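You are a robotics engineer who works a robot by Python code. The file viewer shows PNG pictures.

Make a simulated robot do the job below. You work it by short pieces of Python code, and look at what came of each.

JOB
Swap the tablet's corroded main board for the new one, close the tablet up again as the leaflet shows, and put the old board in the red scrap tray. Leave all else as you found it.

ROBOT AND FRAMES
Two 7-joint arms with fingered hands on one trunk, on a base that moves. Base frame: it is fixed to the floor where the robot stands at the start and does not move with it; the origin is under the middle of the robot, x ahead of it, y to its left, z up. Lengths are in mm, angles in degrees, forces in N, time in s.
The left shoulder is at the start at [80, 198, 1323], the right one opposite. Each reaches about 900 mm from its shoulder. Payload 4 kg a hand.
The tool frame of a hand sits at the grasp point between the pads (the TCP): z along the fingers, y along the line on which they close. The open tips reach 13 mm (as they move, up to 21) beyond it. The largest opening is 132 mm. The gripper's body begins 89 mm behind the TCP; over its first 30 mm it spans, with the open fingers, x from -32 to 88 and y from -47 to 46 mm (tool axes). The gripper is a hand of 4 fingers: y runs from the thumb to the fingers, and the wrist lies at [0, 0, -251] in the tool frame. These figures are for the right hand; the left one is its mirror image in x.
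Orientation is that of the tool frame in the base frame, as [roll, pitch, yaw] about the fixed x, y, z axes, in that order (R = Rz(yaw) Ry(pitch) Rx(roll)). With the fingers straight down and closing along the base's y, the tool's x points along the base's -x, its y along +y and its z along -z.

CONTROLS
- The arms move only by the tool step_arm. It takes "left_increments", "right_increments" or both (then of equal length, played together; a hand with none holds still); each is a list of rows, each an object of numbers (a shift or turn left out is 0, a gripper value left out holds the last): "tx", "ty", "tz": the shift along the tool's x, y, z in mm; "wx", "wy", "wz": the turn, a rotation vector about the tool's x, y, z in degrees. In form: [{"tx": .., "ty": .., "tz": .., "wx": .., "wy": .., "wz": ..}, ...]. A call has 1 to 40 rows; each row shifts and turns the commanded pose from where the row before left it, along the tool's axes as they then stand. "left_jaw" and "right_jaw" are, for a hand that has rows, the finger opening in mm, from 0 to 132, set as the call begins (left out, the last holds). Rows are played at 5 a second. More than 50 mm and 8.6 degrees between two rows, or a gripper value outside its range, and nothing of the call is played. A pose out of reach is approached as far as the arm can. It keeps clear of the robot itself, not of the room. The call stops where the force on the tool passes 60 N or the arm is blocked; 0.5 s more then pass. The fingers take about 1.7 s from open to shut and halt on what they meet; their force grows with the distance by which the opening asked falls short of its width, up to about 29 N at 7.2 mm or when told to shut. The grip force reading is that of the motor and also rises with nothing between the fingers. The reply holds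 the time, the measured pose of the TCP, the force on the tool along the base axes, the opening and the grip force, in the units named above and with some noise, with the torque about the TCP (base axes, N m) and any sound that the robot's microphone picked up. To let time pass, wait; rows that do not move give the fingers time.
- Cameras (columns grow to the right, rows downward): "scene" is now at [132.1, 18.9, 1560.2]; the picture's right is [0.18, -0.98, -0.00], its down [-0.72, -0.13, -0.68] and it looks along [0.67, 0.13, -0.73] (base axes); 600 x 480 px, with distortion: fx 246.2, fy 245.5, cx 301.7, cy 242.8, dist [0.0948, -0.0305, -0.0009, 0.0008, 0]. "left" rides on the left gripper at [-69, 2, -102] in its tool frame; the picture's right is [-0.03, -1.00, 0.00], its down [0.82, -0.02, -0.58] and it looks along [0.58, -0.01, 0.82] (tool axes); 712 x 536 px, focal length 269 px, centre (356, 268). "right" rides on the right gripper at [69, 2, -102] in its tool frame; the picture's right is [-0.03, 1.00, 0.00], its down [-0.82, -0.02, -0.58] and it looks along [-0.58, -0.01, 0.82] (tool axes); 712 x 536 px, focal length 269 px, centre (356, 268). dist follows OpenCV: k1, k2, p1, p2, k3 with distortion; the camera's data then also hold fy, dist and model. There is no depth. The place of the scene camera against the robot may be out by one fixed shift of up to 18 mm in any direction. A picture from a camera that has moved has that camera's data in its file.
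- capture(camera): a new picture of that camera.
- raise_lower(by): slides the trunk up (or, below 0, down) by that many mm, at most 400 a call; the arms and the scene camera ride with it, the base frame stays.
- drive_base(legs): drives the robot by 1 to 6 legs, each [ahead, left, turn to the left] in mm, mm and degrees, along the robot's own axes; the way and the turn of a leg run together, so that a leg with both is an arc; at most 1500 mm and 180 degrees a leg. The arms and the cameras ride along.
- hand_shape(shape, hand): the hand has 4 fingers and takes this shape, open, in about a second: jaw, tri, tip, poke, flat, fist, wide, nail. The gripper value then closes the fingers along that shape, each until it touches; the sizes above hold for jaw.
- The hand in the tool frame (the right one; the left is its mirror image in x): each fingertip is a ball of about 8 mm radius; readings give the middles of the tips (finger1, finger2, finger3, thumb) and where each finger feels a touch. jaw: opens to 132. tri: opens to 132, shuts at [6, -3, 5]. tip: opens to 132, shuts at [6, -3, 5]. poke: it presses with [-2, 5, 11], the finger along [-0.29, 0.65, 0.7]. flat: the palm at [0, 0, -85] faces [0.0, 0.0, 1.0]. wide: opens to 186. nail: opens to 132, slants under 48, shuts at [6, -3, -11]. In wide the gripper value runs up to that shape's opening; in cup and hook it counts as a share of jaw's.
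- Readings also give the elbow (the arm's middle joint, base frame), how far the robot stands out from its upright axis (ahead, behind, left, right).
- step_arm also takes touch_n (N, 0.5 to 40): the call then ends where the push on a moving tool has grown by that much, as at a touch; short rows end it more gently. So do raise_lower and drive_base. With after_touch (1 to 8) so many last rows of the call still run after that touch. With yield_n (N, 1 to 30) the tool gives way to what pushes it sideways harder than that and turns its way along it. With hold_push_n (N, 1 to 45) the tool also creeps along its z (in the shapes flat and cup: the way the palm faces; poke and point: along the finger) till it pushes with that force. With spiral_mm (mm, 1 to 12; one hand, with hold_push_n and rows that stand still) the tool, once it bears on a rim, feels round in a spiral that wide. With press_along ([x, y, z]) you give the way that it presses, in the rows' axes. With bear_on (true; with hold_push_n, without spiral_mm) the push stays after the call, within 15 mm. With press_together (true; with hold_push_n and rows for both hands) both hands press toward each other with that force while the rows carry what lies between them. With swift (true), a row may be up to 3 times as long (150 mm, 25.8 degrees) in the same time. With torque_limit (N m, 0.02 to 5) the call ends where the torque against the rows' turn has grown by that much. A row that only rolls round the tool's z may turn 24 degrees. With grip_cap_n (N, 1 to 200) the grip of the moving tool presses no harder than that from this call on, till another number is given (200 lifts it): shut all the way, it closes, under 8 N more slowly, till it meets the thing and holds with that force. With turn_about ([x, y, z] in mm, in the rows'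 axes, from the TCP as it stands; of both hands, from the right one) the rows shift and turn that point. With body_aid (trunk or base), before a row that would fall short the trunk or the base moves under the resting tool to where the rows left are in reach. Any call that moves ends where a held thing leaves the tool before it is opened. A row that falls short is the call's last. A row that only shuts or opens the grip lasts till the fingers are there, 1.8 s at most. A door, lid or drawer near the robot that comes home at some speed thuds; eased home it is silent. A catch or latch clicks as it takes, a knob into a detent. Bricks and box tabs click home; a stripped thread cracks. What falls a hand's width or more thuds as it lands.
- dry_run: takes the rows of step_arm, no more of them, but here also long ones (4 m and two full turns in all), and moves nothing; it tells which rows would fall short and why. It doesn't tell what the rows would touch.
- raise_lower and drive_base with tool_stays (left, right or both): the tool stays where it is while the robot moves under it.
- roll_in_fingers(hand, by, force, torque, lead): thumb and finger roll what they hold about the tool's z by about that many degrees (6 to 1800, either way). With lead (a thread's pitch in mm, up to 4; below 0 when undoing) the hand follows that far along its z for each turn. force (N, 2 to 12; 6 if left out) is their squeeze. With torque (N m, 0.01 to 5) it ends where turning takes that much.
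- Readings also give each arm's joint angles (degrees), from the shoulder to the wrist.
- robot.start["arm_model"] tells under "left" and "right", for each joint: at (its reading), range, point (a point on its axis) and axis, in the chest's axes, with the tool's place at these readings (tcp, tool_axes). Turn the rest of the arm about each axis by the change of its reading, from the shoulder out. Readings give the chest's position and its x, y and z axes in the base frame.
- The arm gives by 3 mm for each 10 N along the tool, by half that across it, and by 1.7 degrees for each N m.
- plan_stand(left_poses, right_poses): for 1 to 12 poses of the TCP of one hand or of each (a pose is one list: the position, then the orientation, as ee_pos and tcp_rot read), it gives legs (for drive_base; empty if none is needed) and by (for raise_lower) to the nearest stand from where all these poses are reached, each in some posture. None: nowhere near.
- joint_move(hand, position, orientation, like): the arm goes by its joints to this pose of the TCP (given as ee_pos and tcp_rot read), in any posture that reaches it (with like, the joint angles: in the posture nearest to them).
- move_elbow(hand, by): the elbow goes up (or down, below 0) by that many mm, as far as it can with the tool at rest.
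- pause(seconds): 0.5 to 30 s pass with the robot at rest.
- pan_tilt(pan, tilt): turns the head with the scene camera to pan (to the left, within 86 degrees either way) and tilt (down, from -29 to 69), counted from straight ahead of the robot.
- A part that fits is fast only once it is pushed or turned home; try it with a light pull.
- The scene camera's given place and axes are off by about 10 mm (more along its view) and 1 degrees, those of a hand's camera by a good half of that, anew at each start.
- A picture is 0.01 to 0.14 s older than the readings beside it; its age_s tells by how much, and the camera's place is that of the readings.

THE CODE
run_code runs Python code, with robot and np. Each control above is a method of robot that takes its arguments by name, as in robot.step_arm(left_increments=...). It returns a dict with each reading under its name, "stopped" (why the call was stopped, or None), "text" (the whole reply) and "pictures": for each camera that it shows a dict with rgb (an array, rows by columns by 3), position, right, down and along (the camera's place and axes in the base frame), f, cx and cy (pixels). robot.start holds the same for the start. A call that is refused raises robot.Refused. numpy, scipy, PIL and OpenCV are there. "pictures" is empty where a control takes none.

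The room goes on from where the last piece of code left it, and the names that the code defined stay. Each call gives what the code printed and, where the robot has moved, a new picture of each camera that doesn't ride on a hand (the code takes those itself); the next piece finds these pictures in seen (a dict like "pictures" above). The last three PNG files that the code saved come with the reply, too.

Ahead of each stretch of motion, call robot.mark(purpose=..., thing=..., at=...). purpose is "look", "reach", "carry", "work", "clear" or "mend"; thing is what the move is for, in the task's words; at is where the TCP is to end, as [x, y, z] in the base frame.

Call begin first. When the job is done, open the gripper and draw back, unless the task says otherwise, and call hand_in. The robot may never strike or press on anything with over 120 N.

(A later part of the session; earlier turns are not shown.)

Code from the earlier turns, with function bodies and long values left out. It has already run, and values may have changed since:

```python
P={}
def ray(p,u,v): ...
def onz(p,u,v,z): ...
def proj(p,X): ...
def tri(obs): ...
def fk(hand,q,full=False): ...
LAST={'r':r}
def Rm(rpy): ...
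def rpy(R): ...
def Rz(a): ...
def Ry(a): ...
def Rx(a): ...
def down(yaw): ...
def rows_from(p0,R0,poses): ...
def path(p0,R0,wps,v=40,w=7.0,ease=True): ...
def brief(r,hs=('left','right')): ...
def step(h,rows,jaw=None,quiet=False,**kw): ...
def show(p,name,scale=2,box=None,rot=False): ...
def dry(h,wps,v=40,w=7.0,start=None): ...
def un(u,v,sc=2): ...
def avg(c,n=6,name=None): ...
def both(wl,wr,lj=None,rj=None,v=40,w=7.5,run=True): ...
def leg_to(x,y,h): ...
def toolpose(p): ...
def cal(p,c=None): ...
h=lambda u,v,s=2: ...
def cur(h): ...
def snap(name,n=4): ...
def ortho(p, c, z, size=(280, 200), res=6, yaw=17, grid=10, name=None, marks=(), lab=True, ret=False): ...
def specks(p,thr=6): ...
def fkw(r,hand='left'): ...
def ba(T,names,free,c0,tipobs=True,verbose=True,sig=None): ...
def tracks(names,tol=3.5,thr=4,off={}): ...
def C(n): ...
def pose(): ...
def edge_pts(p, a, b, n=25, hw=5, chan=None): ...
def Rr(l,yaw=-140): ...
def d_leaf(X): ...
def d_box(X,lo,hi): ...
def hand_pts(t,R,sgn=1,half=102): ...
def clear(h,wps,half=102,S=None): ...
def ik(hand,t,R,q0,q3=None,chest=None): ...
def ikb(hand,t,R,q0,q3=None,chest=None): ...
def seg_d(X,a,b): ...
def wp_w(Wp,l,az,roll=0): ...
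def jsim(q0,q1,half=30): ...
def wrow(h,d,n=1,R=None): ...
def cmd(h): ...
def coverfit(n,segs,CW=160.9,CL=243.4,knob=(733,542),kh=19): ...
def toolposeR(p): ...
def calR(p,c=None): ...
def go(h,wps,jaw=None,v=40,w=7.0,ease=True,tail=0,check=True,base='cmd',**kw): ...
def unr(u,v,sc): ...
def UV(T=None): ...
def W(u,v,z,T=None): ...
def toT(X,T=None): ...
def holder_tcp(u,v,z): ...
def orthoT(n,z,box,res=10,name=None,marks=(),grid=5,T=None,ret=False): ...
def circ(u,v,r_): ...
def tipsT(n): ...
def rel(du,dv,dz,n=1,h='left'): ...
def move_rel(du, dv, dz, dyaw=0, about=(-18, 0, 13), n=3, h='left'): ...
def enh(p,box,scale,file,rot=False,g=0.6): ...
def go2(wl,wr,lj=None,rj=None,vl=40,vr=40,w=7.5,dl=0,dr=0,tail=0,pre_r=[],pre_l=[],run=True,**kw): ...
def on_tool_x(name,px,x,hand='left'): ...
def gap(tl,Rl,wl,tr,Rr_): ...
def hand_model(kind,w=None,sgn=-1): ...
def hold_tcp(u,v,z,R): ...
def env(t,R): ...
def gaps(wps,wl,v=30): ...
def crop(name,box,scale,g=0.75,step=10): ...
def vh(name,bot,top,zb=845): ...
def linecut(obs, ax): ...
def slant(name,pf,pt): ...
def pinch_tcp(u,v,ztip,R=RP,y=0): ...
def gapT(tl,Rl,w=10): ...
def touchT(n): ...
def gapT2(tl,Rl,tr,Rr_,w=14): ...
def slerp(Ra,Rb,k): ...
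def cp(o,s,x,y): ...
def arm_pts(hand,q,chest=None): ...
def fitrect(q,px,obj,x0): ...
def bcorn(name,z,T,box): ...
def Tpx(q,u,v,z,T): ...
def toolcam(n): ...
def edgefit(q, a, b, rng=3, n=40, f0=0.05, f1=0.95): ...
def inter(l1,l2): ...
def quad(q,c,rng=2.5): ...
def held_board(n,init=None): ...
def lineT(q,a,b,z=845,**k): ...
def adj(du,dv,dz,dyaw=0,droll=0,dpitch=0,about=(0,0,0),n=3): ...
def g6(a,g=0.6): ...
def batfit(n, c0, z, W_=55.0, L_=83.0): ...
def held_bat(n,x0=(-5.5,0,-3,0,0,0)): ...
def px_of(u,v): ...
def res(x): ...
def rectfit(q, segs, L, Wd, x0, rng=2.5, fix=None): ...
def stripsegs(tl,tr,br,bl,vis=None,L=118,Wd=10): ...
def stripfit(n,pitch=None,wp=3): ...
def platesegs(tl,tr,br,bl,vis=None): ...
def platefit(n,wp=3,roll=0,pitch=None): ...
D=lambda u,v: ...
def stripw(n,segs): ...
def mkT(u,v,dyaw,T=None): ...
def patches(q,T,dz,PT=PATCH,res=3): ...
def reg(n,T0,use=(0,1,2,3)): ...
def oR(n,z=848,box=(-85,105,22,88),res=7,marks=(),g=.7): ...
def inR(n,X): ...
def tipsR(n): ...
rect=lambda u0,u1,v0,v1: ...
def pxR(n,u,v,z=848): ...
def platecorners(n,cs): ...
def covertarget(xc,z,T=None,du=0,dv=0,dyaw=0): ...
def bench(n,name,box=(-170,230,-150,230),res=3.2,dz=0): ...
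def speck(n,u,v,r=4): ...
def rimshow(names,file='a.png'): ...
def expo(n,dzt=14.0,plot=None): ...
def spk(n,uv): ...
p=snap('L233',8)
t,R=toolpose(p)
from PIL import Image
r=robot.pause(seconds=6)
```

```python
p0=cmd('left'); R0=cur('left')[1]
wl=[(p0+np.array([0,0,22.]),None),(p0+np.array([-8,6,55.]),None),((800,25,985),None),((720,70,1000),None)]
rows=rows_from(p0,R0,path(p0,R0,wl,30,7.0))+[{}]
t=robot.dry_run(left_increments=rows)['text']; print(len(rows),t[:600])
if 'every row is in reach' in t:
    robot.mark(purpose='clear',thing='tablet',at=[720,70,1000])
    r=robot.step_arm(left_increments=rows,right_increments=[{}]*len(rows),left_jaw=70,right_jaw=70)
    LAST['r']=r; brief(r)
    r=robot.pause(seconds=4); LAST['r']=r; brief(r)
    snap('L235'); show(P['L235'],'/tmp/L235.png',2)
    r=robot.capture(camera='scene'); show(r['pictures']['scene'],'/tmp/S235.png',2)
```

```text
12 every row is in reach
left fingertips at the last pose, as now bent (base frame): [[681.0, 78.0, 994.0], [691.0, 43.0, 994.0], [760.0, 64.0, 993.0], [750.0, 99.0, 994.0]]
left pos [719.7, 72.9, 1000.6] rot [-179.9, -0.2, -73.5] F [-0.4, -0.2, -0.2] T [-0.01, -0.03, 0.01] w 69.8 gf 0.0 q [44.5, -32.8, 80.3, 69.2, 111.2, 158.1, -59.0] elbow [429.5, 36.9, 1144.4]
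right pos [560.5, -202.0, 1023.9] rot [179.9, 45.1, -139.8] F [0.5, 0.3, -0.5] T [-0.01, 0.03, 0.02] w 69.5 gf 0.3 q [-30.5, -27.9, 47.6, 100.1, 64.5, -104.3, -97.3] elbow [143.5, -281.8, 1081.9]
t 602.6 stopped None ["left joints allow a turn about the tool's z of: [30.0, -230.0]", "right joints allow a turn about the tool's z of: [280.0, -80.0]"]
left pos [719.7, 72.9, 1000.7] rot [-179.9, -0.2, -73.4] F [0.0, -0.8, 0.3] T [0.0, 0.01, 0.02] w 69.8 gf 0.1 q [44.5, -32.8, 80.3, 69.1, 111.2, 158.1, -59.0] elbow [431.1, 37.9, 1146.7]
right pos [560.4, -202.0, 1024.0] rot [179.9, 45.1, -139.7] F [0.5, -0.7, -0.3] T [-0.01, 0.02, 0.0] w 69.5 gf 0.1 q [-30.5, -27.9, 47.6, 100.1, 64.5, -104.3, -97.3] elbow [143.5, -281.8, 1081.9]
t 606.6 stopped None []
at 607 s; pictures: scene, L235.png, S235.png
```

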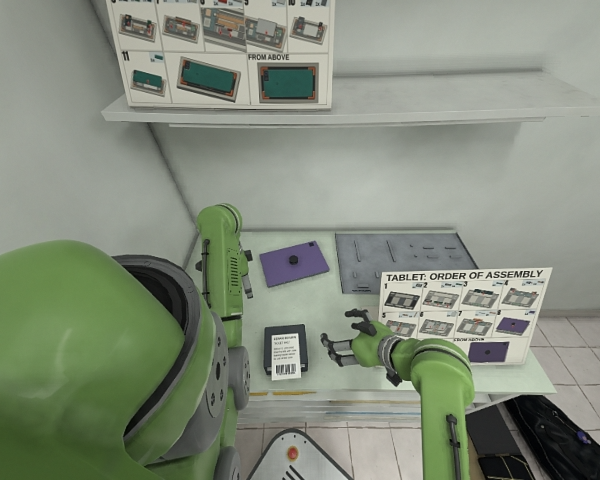

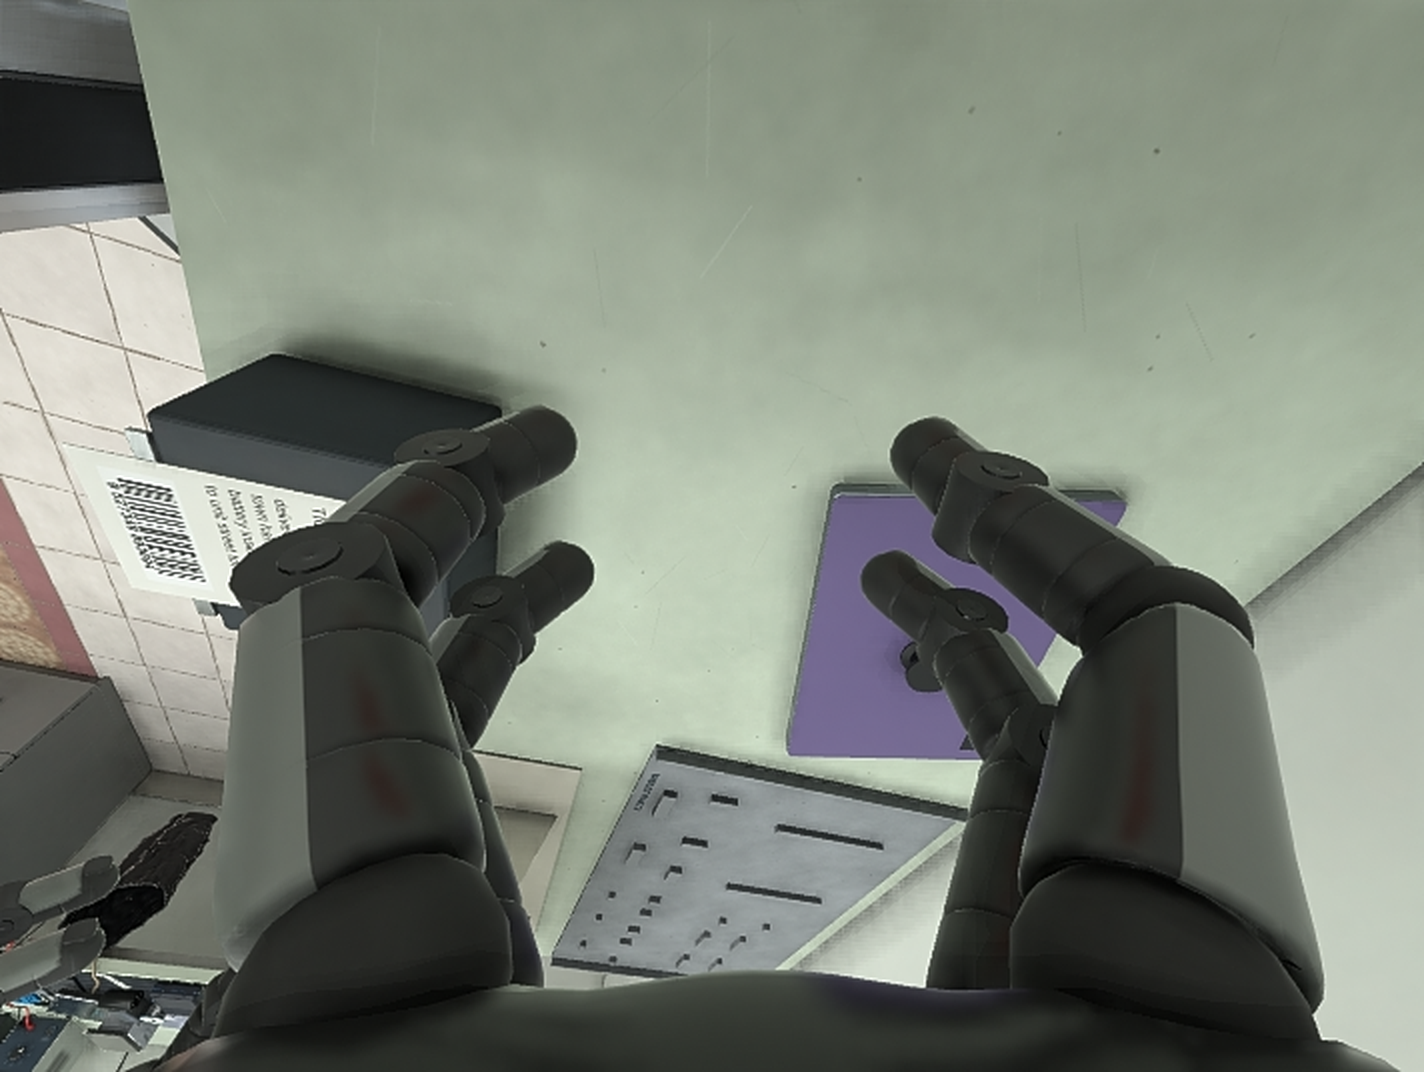

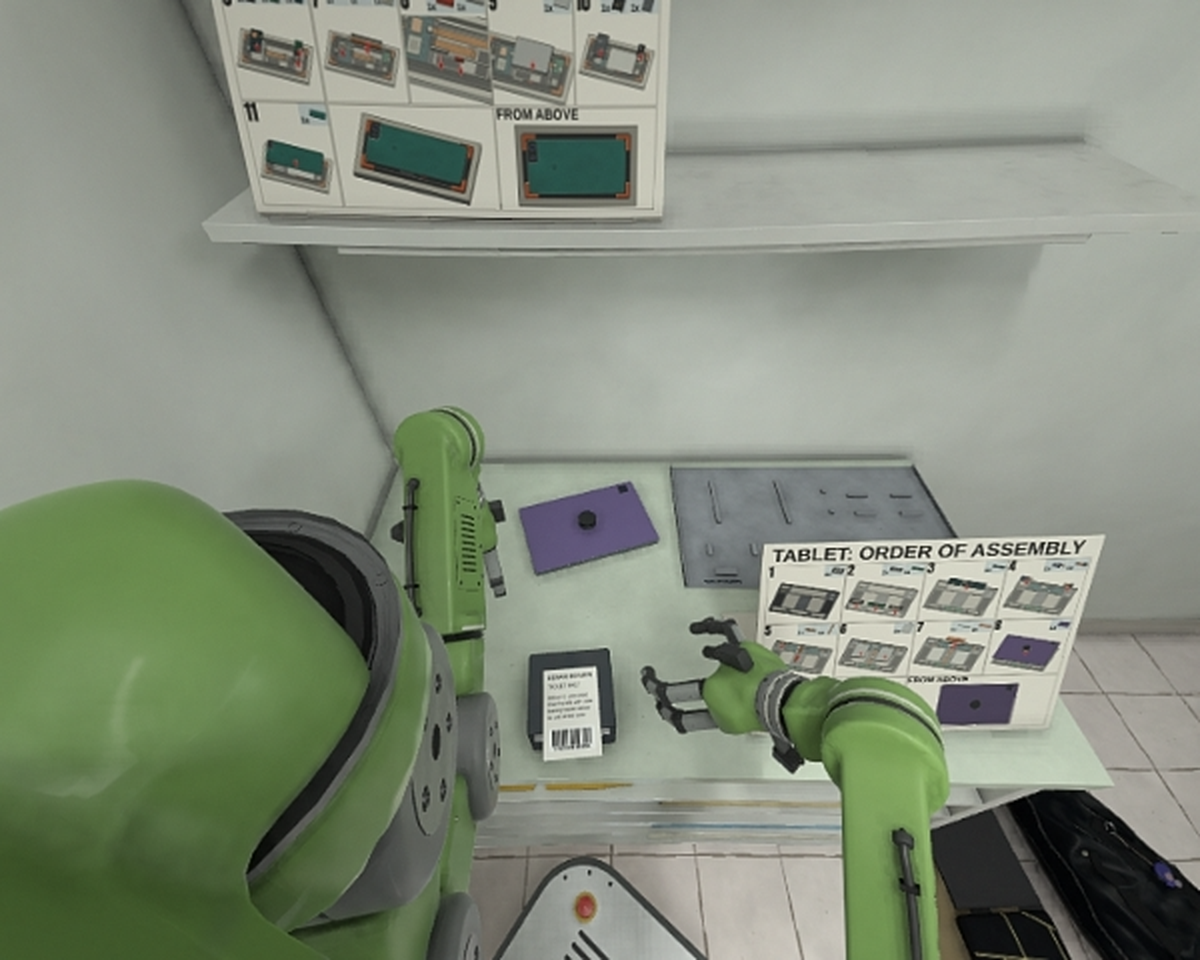

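```python
pr=avg('right',4,'R236'); show(pr,'/tmp/R236.png',2)
show(robot.start['pictures']['scene'],'/tmp/S0.png',2)
ps=avg('scene',6,'S236'); show(ps,'/tmp/S236.png',5,box=(230,220,480,390))
print(pr['position'],pr['along'])
X=np.array([652,264,850.])-np.array(pr['position'])
z=X@np.array(pr['along']); print('tray px',pr['cx']+pr['f']*(X@np.array(pr['right']))/z,pr['cy']+pr['f']*(X@np.array(pr['down']))/z)
```

```text
[ 467.3 -279.1 1047. ] [ 0.76  0.63 -0.17]
tray px 512.9456233924207 206.15722639549972
at 607 s; pictures: R236.png, S0.png, S236.png
```

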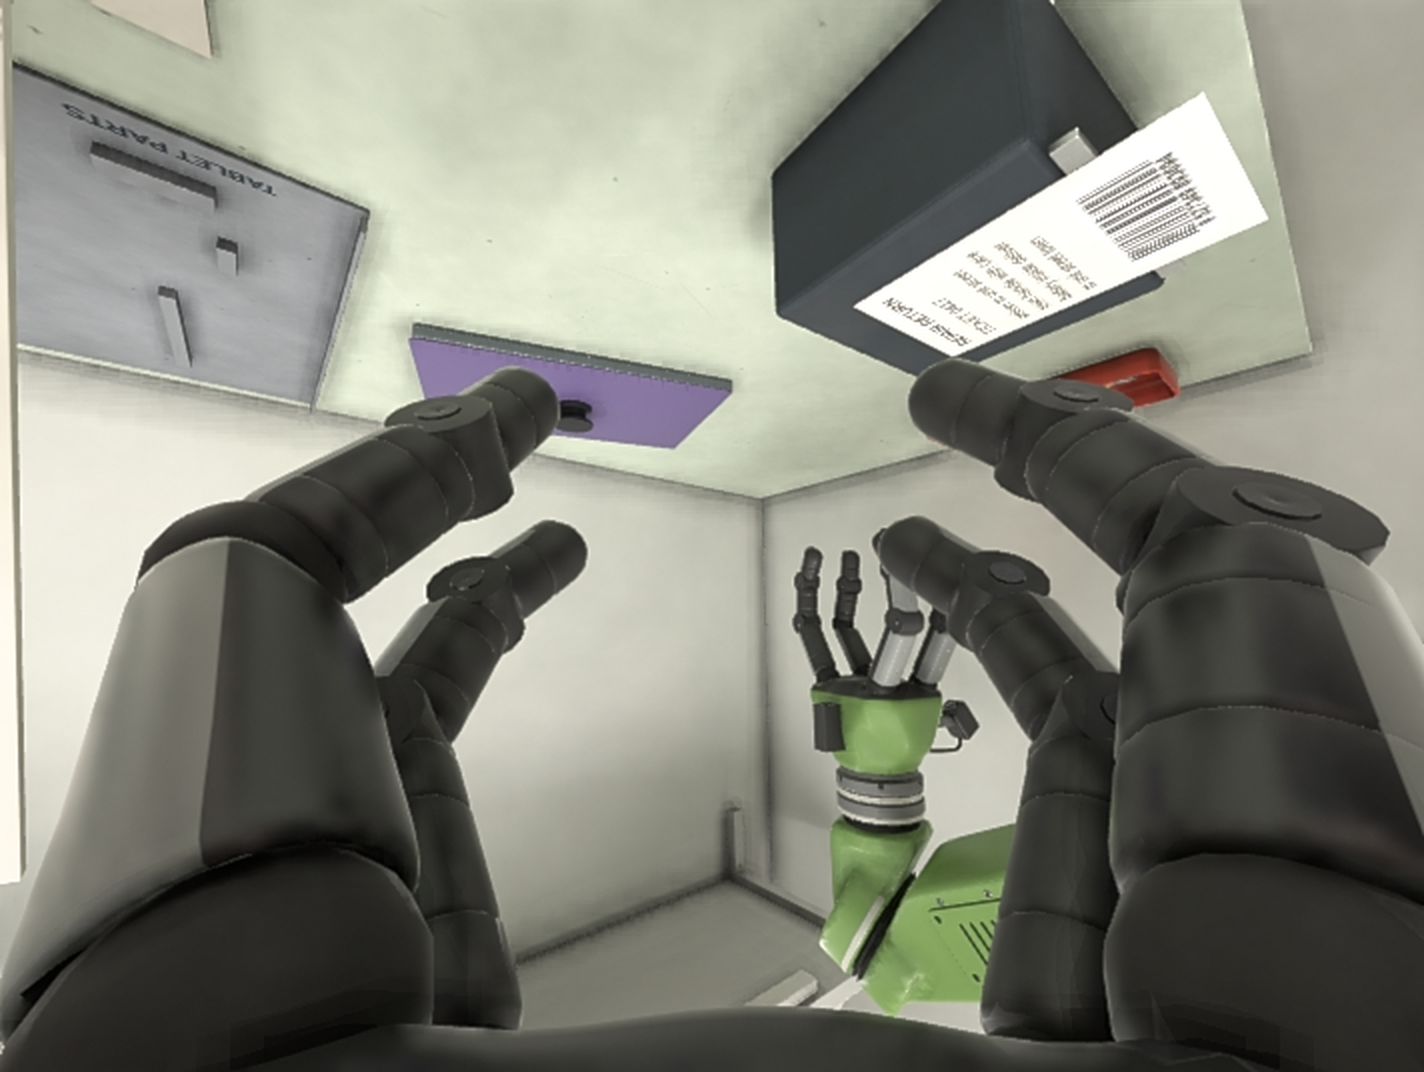

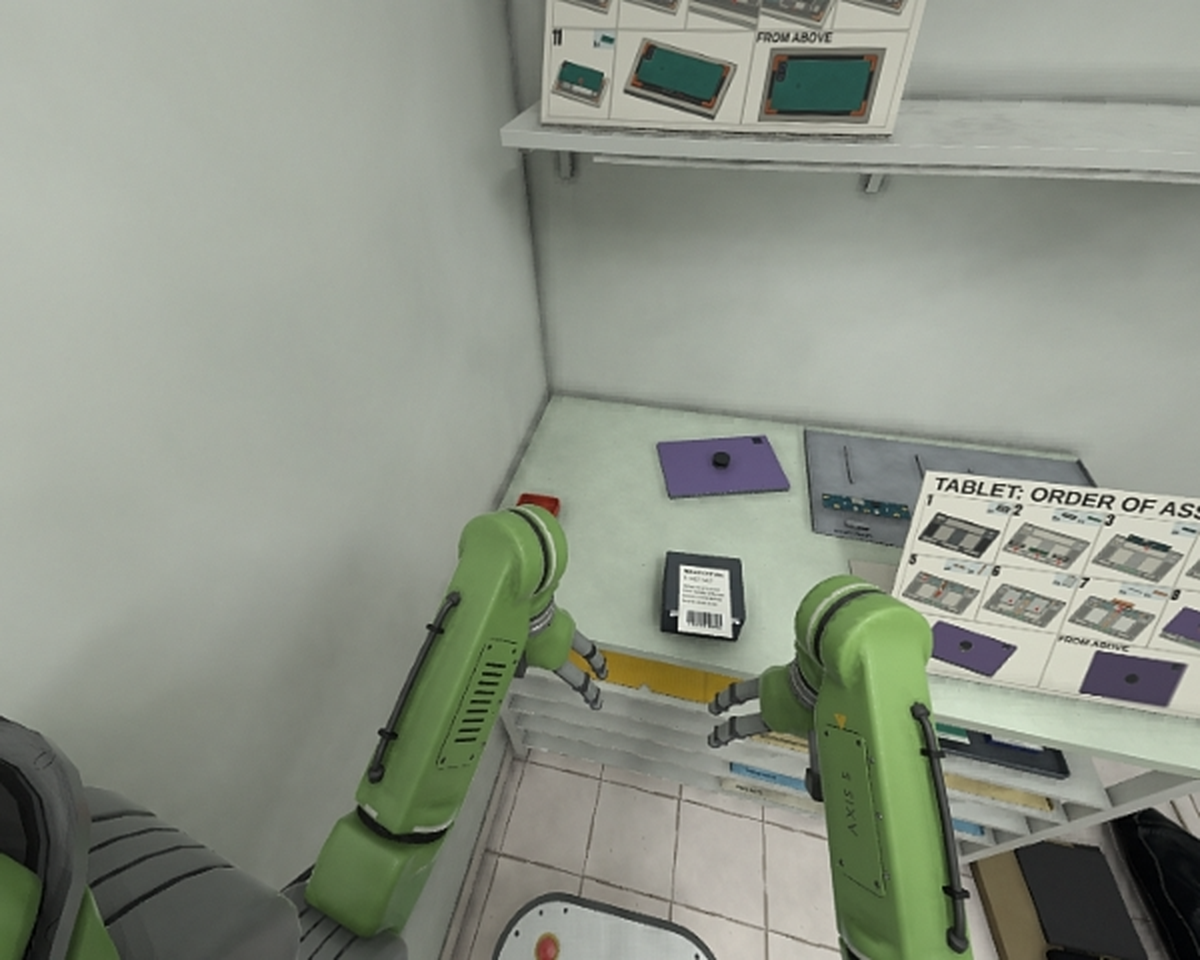

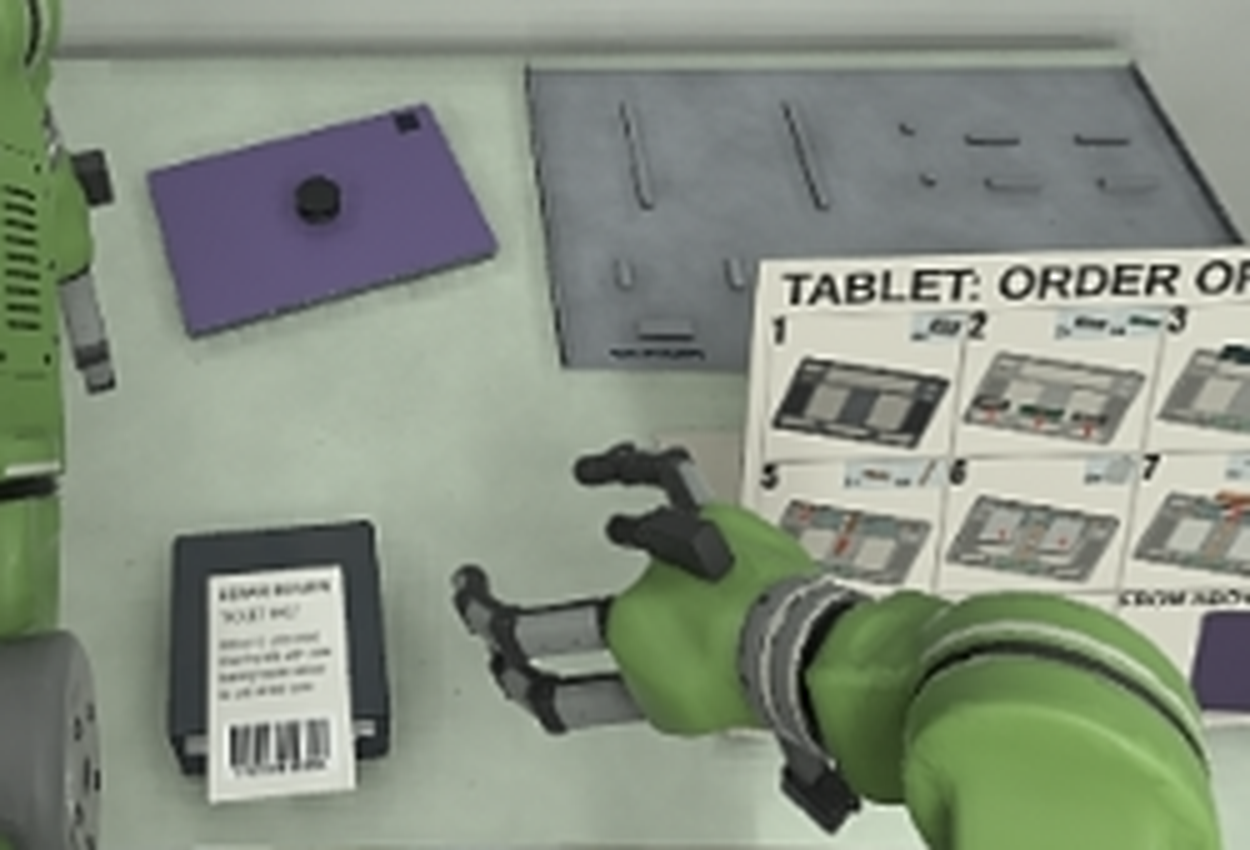

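```python
r=robot.pause(seconds=5); LAST['r']=r; brief(r)
pr=avg('right',6,'R237'); show(pr,'/tmp/R237.png',7,box=(195,145,380,235),rot=True)
show(pr,'/tmp/R237b.png',7,box=(450,155,610,235),rot=True)
pl=avg('left',6,'L237'); show(pl,'/tmp/L237.png',6,box=(380,230,580,390),rot=True)
```

```text
left pos [719.7, 72.9, 1000.7] rot [-179.9, -0.2, -73.4] F [-0.3, 0.0, 0.3] T [-0.02, -0.01, 0.03] w 69.8 gf 0.1 q [44.5, -32.8, 80.3, 69.1, 111.2, 158.1, -59.0] elbow [431.1, 37.9, 1146.7]
right pos [560.4, -202.0, 1023.9] rot [179.9, 45.1, -139.8] F [-0.4, -0.2, -0.3] T [0.0, -0.01, -0.01] w 69.5 gf 0.1 q [-30.5, -27.9, 47.6, 100.1, 64.5, -104.3, -97.3] elbow [143.5, -281.8, 1081.9]
t 611.6 stopped None []
at 612 s; pictures: scene, R237.png, R237b.png, L237.png
```

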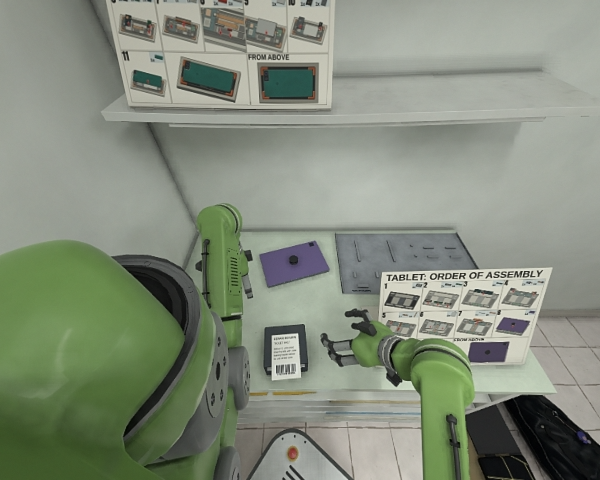

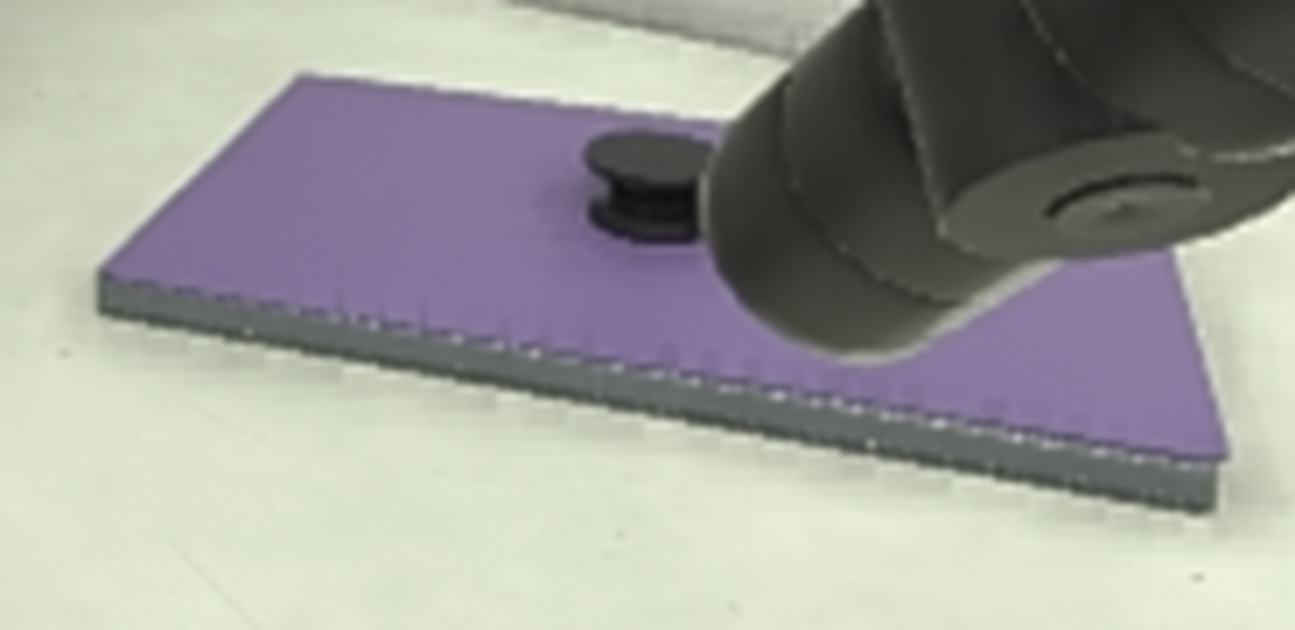

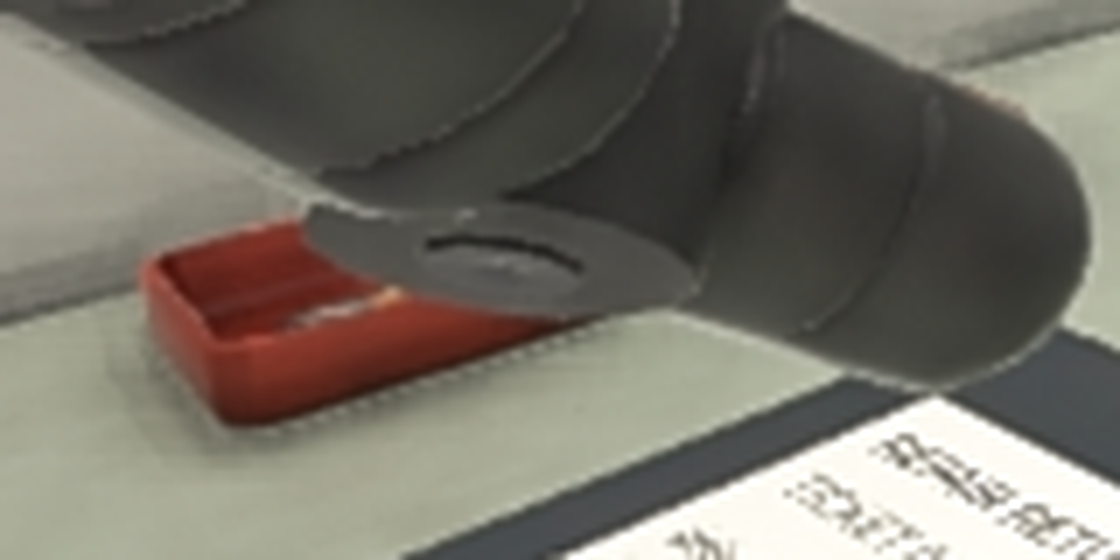

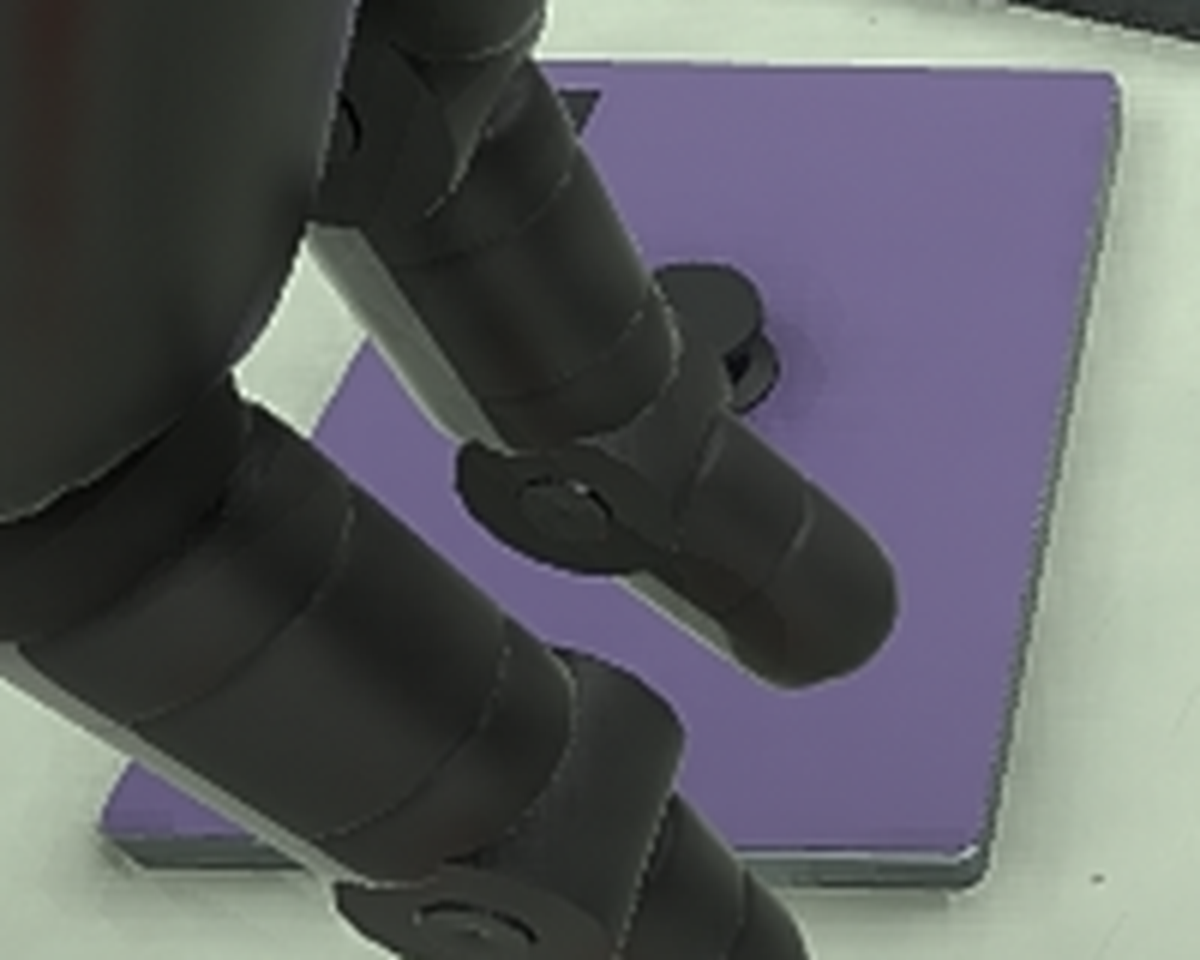

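Request:
hand_in()

```text
Handed in.
```

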